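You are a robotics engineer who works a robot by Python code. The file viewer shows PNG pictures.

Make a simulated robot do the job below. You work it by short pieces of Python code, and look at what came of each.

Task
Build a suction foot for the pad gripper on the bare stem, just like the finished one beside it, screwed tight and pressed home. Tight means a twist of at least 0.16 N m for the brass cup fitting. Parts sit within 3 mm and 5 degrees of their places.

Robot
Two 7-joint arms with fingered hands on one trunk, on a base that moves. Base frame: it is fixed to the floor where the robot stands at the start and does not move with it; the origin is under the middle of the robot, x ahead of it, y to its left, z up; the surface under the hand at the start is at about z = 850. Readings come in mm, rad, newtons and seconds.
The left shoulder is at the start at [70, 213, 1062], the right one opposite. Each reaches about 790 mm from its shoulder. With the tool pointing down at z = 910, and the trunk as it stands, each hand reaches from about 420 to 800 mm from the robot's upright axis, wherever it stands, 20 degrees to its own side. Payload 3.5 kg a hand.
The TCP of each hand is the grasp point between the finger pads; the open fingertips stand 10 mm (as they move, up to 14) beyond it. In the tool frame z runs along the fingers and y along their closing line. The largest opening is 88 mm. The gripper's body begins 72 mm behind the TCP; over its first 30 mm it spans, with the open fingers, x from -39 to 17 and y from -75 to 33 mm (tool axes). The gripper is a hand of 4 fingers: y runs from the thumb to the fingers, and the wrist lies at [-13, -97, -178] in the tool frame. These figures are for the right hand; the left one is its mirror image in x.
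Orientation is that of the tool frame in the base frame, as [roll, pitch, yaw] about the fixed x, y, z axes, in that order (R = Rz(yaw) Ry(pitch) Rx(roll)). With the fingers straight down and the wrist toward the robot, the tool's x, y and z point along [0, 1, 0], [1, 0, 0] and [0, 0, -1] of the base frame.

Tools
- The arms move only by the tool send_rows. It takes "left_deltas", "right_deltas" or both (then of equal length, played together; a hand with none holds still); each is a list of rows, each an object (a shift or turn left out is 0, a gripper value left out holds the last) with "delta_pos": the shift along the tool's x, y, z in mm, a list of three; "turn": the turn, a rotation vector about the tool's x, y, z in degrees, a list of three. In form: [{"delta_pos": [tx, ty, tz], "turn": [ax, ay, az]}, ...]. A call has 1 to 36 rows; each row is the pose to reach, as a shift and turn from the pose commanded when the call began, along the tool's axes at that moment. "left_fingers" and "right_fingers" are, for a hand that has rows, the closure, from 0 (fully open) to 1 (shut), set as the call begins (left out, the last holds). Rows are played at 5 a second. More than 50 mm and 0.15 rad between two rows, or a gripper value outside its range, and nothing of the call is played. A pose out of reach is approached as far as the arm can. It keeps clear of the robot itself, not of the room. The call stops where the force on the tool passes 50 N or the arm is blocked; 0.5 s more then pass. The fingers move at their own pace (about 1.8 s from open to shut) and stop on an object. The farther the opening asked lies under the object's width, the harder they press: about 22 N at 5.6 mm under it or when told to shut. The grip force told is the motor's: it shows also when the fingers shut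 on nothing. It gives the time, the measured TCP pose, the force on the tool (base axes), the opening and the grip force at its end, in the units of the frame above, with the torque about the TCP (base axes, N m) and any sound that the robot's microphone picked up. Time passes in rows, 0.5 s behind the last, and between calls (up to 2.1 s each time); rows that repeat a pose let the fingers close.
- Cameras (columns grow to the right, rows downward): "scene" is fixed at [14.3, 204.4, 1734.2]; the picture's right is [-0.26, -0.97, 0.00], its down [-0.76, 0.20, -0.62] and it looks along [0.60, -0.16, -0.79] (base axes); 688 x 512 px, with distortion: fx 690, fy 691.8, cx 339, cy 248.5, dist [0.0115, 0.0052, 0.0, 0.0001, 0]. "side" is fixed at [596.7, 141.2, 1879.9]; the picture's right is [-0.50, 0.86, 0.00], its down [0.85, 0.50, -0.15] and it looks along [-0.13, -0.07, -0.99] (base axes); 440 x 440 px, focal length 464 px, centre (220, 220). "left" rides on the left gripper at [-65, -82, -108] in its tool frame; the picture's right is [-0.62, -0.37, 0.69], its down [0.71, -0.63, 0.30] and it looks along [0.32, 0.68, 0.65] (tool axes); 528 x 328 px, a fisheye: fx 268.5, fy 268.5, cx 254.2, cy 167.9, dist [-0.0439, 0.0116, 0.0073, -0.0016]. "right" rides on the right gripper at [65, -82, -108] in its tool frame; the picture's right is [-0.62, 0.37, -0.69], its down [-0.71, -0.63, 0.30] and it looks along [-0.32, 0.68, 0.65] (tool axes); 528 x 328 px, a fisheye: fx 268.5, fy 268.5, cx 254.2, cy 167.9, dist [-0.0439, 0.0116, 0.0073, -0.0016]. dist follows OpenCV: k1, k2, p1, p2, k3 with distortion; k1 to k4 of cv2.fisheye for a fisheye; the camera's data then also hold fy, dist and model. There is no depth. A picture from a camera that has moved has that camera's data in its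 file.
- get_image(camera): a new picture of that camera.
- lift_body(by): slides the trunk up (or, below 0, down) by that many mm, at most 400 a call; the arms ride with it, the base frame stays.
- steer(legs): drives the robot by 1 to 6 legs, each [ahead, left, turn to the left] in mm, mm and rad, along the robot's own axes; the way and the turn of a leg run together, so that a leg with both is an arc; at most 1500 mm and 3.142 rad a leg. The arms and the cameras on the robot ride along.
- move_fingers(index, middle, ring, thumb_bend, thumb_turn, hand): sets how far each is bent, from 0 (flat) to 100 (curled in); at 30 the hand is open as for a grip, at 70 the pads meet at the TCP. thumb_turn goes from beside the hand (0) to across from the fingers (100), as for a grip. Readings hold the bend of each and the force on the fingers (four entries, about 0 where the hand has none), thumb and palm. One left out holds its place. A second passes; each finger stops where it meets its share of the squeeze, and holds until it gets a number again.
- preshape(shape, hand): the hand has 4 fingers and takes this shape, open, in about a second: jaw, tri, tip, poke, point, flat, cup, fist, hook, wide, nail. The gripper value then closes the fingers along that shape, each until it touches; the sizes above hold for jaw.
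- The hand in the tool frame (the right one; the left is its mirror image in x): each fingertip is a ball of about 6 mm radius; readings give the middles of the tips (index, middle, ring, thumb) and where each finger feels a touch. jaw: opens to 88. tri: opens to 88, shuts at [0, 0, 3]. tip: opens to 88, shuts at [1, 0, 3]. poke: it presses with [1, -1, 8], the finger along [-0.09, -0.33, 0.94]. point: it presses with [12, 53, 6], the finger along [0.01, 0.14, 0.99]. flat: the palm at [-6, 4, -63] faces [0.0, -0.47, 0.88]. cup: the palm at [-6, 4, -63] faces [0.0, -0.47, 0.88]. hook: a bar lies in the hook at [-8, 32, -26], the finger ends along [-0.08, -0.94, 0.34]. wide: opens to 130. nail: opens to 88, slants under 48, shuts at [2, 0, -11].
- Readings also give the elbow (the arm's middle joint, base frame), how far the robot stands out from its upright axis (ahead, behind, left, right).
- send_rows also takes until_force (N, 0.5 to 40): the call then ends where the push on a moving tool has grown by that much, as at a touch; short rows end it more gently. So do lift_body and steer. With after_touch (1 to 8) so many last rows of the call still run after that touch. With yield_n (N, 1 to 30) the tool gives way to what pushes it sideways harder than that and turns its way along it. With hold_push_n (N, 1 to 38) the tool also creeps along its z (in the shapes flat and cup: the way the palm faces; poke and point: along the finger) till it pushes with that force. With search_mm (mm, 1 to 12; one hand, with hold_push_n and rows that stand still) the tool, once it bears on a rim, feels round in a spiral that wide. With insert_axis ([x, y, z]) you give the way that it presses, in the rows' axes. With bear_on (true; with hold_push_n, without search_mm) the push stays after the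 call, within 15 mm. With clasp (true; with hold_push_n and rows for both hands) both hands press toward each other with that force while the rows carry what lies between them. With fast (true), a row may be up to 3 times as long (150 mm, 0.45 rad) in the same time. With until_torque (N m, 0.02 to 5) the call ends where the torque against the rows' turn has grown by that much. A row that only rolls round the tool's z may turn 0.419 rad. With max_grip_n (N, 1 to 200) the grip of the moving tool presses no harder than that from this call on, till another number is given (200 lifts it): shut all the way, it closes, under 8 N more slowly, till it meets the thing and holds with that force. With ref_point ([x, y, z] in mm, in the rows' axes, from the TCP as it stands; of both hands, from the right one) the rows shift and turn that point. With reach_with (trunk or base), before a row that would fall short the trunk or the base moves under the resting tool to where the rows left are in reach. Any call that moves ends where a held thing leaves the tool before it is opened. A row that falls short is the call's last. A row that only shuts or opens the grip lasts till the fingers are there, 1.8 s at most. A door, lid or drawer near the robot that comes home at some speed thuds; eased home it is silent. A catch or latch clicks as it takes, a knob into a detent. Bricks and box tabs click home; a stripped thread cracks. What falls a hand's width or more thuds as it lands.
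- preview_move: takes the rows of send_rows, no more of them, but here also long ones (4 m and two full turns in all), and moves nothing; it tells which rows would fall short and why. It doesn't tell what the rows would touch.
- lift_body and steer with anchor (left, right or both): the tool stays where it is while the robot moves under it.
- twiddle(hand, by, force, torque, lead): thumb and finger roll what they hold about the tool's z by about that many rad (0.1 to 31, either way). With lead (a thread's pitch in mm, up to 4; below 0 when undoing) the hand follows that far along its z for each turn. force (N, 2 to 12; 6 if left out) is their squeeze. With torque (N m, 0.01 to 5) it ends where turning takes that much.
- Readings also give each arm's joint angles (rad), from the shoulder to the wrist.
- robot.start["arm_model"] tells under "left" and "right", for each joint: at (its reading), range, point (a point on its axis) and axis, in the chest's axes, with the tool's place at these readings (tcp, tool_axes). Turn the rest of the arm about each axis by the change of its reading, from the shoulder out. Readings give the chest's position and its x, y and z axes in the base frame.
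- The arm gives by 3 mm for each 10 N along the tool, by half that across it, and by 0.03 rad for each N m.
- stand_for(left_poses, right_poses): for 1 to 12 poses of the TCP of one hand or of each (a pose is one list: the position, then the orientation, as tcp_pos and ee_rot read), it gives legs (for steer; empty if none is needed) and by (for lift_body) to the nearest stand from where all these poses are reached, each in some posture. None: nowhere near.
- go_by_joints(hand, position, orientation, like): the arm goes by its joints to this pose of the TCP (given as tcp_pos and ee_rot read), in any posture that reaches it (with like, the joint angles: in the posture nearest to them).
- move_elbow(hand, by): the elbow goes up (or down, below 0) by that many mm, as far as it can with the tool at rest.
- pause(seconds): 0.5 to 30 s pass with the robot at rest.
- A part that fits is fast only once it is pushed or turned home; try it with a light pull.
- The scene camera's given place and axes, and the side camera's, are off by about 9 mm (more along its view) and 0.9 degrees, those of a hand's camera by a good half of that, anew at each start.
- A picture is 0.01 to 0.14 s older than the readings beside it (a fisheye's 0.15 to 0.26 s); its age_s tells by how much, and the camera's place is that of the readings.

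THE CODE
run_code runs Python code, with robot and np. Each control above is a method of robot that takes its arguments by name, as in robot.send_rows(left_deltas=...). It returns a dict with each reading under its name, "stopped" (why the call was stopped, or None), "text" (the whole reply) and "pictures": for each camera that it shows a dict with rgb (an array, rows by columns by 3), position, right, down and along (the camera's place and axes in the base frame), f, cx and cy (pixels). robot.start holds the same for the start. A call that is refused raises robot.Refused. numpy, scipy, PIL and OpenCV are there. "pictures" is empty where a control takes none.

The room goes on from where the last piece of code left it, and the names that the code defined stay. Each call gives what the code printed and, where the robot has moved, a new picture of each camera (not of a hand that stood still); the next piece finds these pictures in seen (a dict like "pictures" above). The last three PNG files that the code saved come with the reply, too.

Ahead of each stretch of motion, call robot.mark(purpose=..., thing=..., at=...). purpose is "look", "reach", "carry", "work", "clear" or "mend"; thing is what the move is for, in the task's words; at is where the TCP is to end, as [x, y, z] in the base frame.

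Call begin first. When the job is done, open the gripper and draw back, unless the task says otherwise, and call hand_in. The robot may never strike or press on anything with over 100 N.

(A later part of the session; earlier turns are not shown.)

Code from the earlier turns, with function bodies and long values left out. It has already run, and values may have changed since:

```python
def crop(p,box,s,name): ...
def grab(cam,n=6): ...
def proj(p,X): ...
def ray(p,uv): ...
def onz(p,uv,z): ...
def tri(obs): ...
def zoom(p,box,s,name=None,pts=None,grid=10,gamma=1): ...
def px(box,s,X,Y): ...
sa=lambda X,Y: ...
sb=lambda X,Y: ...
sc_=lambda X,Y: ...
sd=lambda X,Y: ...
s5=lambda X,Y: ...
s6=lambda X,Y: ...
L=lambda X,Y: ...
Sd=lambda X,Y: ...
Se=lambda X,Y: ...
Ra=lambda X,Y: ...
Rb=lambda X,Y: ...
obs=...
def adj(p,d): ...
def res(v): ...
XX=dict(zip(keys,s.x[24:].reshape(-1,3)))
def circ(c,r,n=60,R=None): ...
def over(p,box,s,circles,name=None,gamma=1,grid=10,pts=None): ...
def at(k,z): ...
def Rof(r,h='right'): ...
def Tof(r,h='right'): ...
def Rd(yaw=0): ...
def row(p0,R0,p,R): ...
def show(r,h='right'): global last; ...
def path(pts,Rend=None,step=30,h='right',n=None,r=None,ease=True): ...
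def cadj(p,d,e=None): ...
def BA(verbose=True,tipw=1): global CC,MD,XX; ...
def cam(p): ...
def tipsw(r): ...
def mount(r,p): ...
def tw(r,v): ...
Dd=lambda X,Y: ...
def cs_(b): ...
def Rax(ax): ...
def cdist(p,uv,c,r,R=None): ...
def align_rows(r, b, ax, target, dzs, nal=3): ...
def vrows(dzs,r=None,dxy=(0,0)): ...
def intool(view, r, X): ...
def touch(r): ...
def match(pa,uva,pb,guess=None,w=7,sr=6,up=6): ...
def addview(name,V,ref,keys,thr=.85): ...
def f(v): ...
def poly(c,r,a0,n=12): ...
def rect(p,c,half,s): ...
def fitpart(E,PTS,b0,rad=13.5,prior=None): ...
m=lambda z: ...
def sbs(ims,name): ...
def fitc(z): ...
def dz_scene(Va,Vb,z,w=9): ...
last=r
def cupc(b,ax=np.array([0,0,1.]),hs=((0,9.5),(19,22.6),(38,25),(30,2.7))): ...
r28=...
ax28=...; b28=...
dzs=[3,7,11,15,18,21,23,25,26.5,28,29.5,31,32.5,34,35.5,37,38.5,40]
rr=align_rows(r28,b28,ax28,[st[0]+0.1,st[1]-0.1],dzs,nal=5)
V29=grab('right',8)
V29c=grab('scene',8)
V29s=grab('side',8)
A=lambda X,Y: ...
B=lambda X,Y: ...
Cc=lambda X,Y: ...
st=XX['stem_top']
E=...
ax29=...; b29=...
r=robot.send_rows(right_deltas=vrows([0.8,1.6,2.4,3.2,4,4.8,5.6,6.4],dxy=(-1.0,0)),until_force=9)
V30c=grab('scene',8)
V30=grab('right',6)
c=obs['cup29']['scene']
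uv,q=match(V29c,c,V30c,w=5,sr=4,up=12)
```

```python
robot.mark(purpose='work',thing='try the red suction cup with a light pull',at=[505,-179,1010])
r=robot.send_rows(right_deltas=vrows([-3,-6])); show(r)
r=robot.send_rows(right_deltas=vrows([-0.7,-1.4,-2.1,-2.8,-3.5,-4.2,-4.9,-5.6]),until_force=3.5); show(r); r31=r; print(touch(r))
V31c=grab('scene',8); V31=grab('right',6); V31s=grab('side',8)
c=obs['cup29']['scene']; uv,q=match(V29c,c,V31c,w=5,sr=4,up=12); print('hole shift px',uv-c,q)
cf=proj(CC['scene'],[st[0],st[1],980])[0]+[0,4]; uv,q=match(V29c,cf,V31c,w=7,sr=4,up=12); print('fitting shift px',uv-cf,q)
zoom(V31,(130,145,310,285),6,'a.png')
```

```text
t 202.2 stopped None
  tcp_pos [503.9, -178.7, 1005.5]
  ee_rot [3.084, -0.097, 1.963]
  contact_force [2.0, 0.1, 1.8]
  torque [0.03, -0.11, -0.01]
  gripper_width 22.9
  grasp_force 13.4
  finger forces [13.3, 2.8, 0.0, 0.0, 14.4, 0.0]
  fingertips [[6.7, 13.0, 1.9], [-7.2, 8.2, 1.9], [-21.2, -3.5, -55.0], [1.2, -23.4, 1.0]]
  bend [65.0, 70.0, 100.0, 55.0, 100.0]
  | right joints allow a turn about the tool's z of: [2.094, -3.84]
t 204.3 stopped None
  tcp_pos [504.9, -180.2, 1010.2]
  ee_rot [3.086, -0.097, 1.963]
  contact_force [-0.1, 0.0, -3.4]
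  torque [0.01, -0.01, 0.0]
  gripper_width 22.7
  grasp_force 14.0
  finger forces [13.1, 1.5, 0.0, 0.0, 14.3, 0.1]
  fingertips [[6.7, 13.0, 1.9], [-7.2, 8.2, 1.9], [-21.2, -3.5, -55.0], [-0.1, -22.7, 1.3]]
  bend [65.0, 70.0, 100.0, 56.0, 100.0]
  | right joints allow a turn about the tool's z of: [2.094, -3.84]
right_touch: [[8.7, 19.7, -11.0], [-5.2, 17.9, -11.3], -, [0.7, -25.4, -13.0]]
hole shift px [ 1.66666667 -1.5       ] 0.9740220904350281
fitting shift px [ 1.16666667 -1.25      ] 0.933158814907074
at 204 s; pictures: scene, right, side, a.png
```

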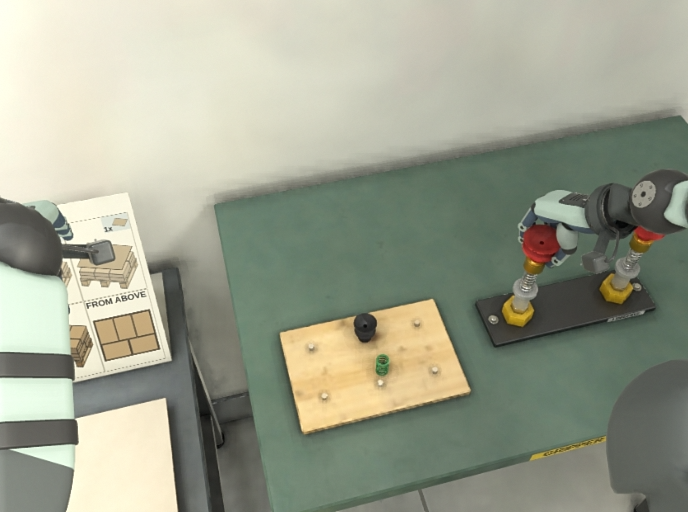

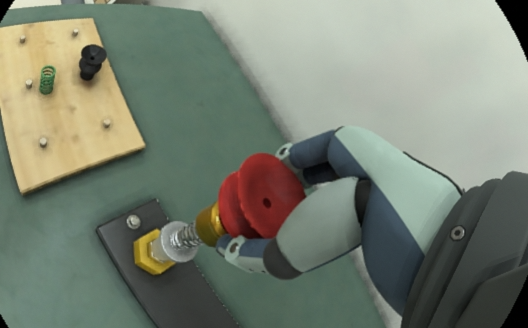

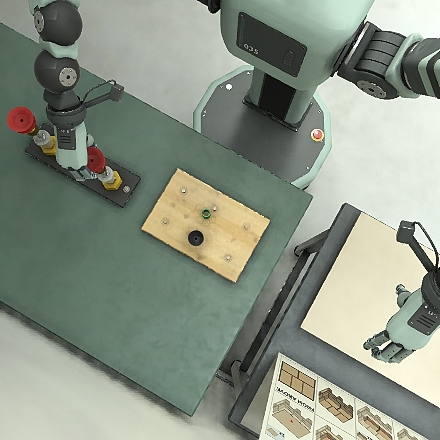

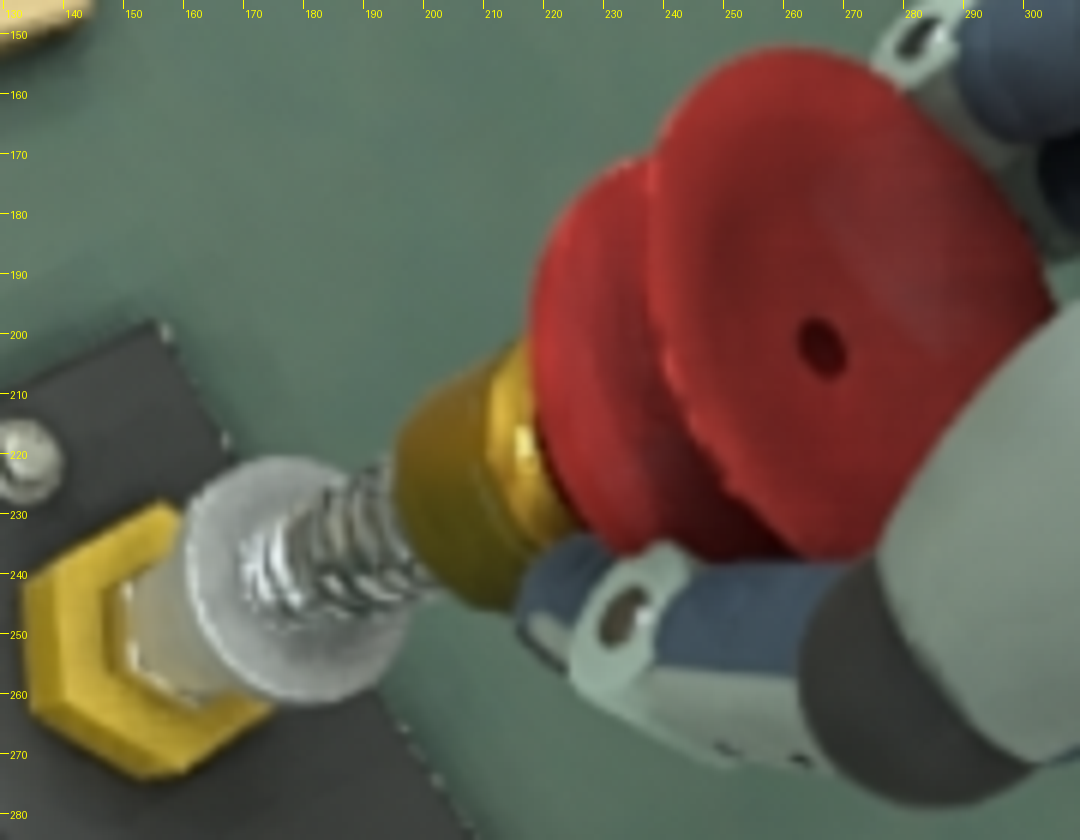

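```python
robot.mark(purpose='clear',thing='finished suction foot',at=[470,-190,1150])
r=robot.send_rows(right_deltas=vrows([2,3.6],dxy=(-0.7,0.7))); show(r)
r=robot.move_fingers(index=30,middle=30,thumb_bend=30,hand='right'); show(r); print(touch(r))
V32=grab('right',4); zoom(V32,(130,125,330,295),5,'a.png')
```

```text
t 204.8 stopped None
  tcp_pos [504.0, -179.9, 1007.5]
  ee_rot [3.086, -0.097, 1.963]
  contact_force [0.8, -0.7, -2.9]
  torque [0.01, -0.09, -0.01]
  gripper_width 22.7
  grasp_force 13.9
  finger forces [13.1, 1.9, 0.1, 0.0, 14.2, 0.0]
  fingertips [[6.7, 13.0, 1.9], [-7.2, 8.2, 1.9], [-21.2, -3.5, -55.0], [-1.1, -23.2, 0.2]]
  bend [65.0, 70.0, 100.0, 56.0, 100.0]
  | right joints allow a turn about the tool's z of: [2.094, -3.84]
t 206.1 stopped None
  tcp_pos [505.1, -180.0, 1006.9]
  ee_rot [3.087, -0.097, 1.961]
  contact_force [0.7, 0.4, -1.1]
  torque [-0.01, 0.0, -0.01]
  gripper_width 72.8
  grasp_force 0.1
  finger forces [0.0, 0.0, 0.1, 0.0, 0.1, 0.0]
  fingertips [[5.1, 38.2, 5.3], [-7.6, 30.1, 7.4], [-21.2, -3.2, -55.3], [-3.8, -50.2, 0.8]]
  bend [40.0, 45.0, 100.0, 33.0, 100.0]
None
at 206 s; pictures: scene, right, side, a.png
```

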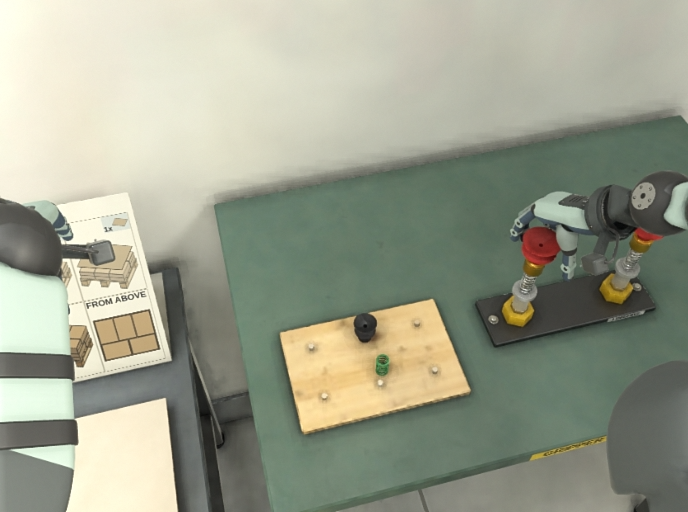

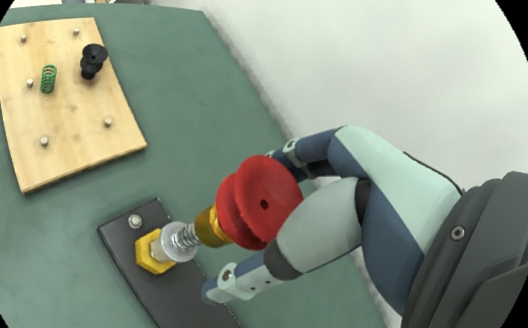

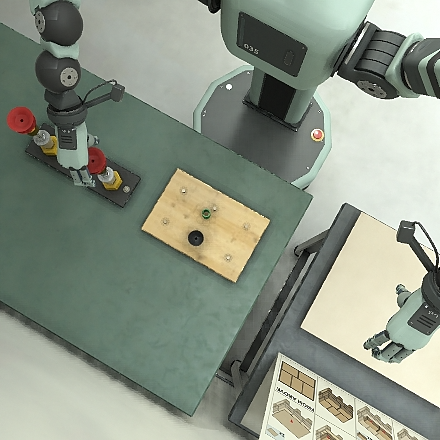

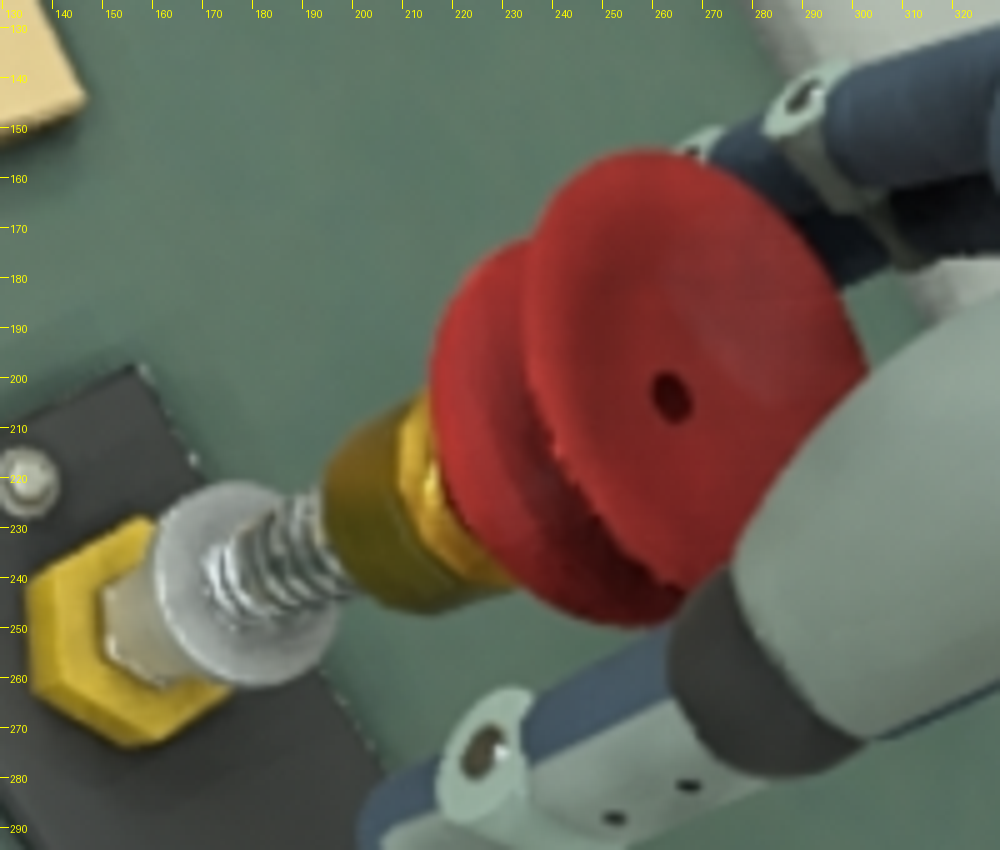

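```python
p=Tof(last)
robot.mark(purpose='clear',thing='finished suction foot',at=[510,-220,1150])
rr=path([[p[0],p[1],1120],[510,-220,1150]],Rd(8),step=26); rr=[{'delta_pos':[0,0,-3],'turn':[0,0,0]}]+rr+[rr[-1]]
r=robot.send_rows(right_deltas=rr,right_fingers=0.0,max_grip_n=200); show(r); r33=r
V33=grab('right',8); V33c=grab('scene',8); V33s=grab('side',8)
def foot(x,y): return [([x,y,926],16.7),([x,y,975.9],13.4),([x,y,994.7],13.4)]+cupc([x,y,996.5])[1:]
mf=XX['model_flange']; cs=foot(st[0],st[1])+foot(mf[0],mf[1])
over(CC['scene']|{'rgb':V33c['rgb']},(490,195,688,335),7,cs,'a.png')
sbs([over(CC['side']|{'rgb':V33s['rgb']},(60,135,135,200),10,cs),zoom(V33,(60,180,290,328),4)],'b.png')
zoom(V33c,(270,190,688,440),3,'c.png',grid=0)
```

```text
t 208.7 stopped None
  tcp_pos [508.1, -218.1, 1152.1]
  ee_rot [-3.14, 0.003, 1.708]
  contact_force [-0.2, -0.3, -0.4]
  torque [0.01, 0.01, 0.0]
  gripper_width 86.9
  grasp_force 0.1
  finger forces [0.1, 0.0, 0.0, 0.0, 0.0, 0.0]
  fingertips [[7.5, 48.1, 3.1], [-7.5, 50.0, 3.2], [-21.3, -5.8, -46.6], [0.2, -49.7, 1.2]]
  bend [31.0, 30.0, 95.0, 33.0, 97.0]
  | right joints allow a turn about the tool's z of: [1.396, -1.92]
at 209 s; pictures: scene, right, side, a.png, b.png, c.png
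```

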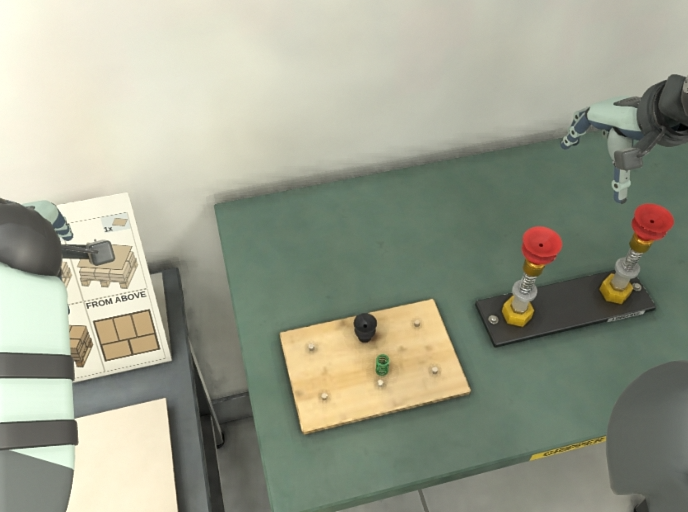

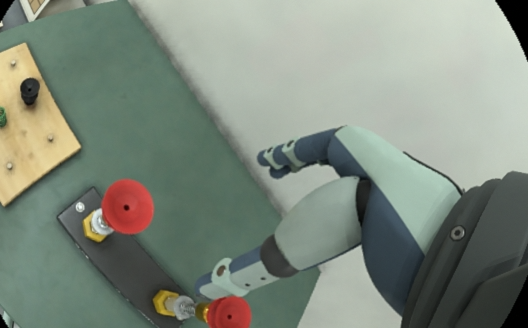

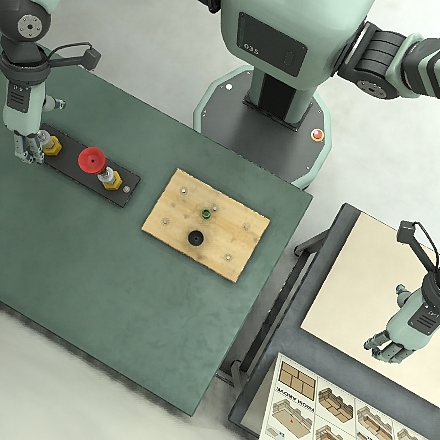

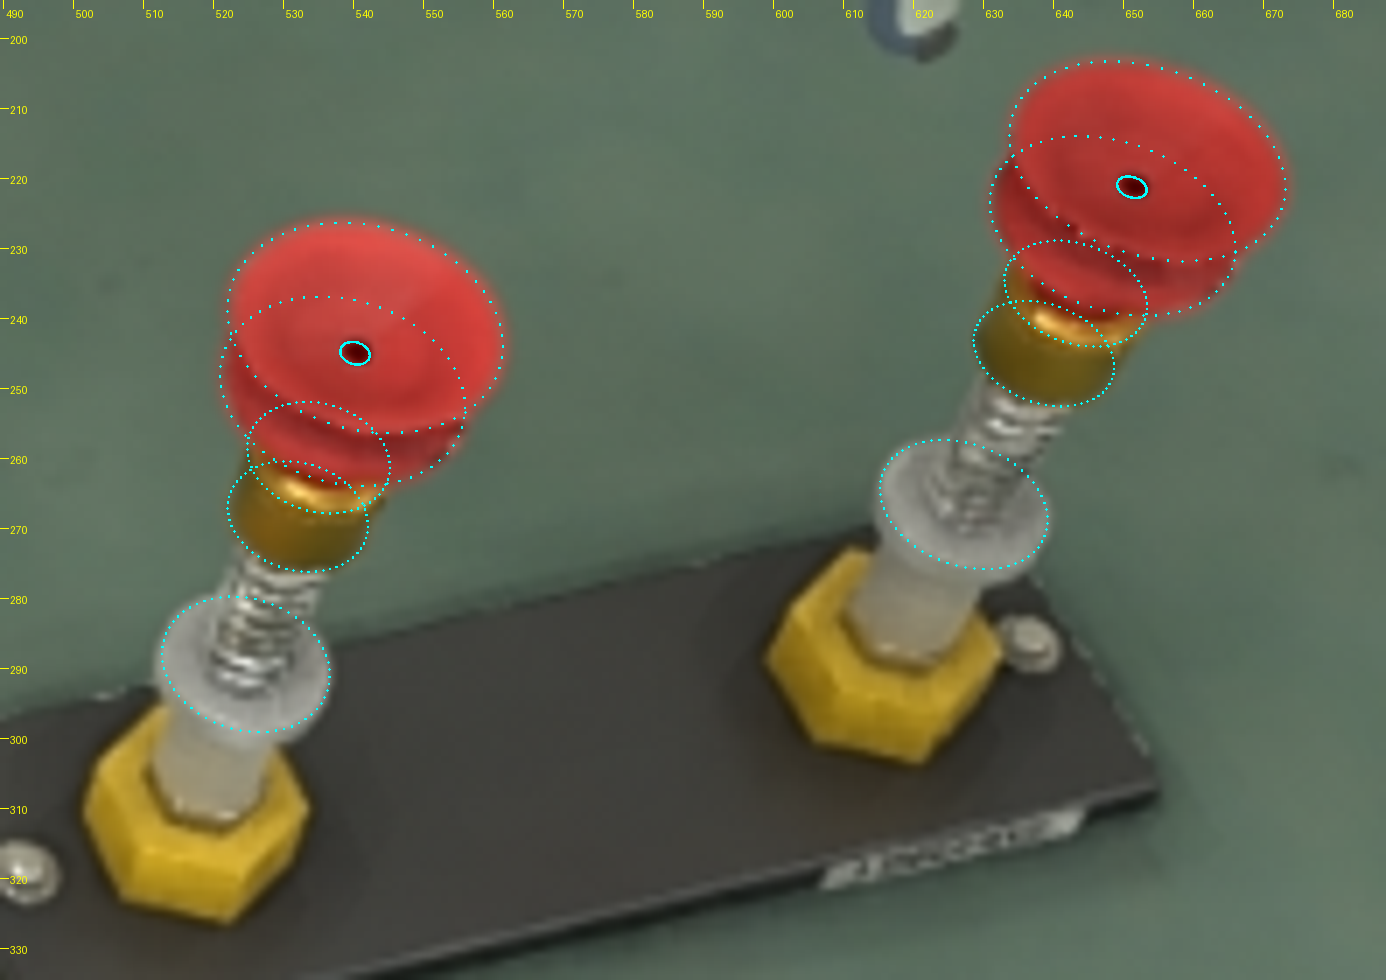

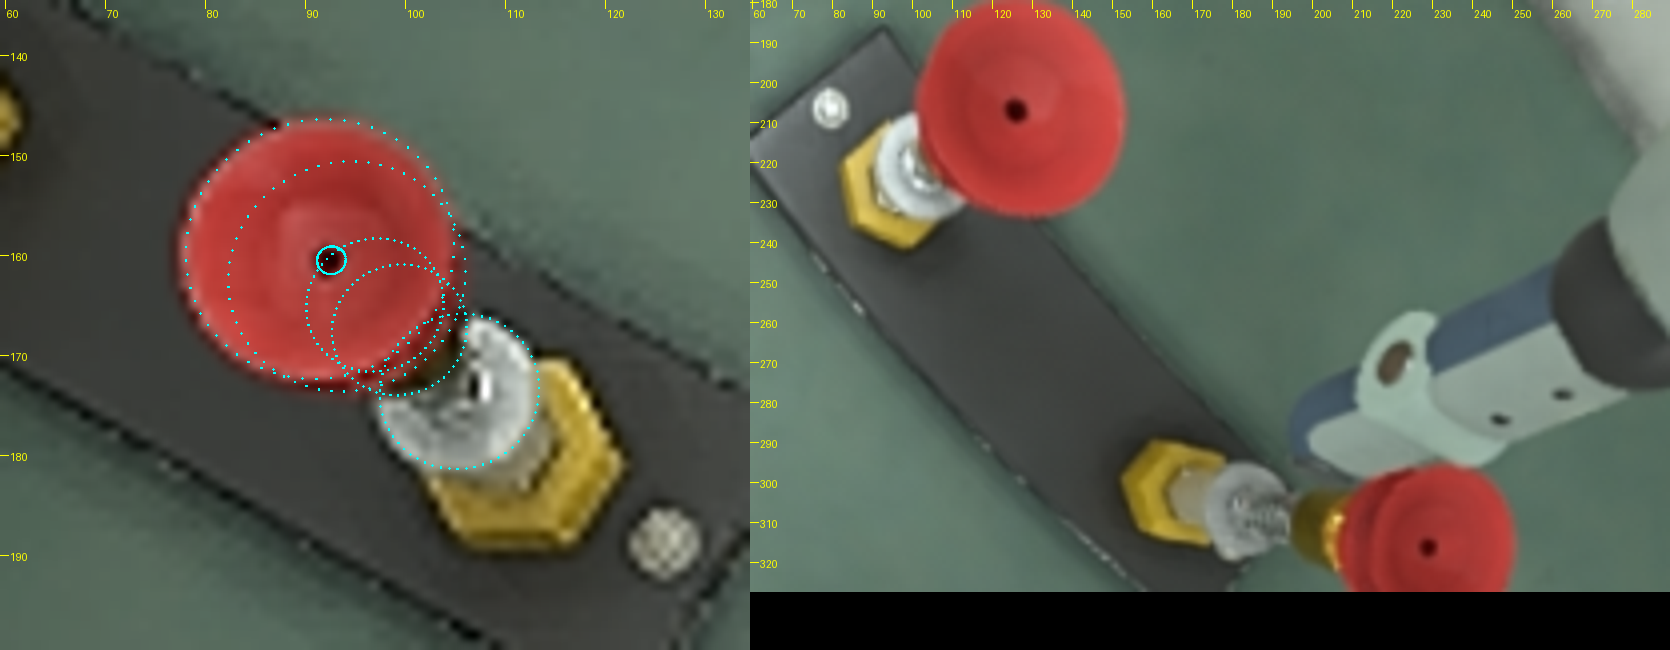

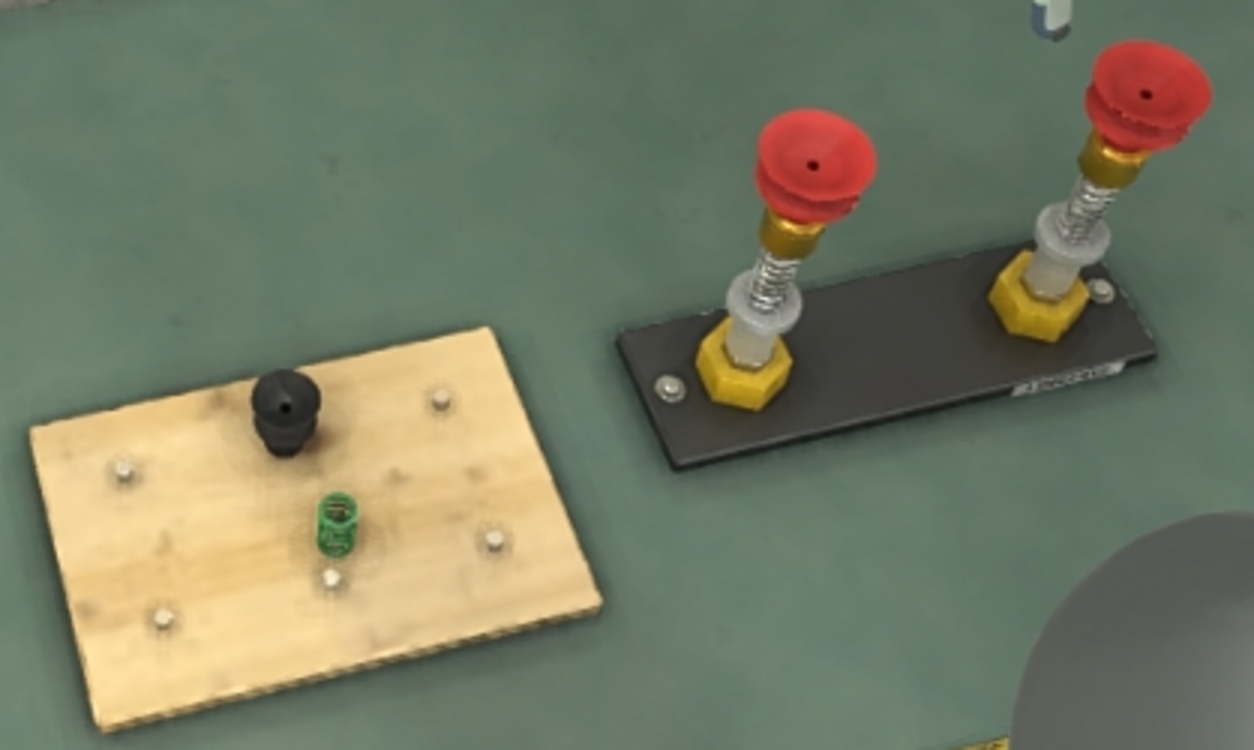

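Request:
hand_in()

```text
Handed in.
```

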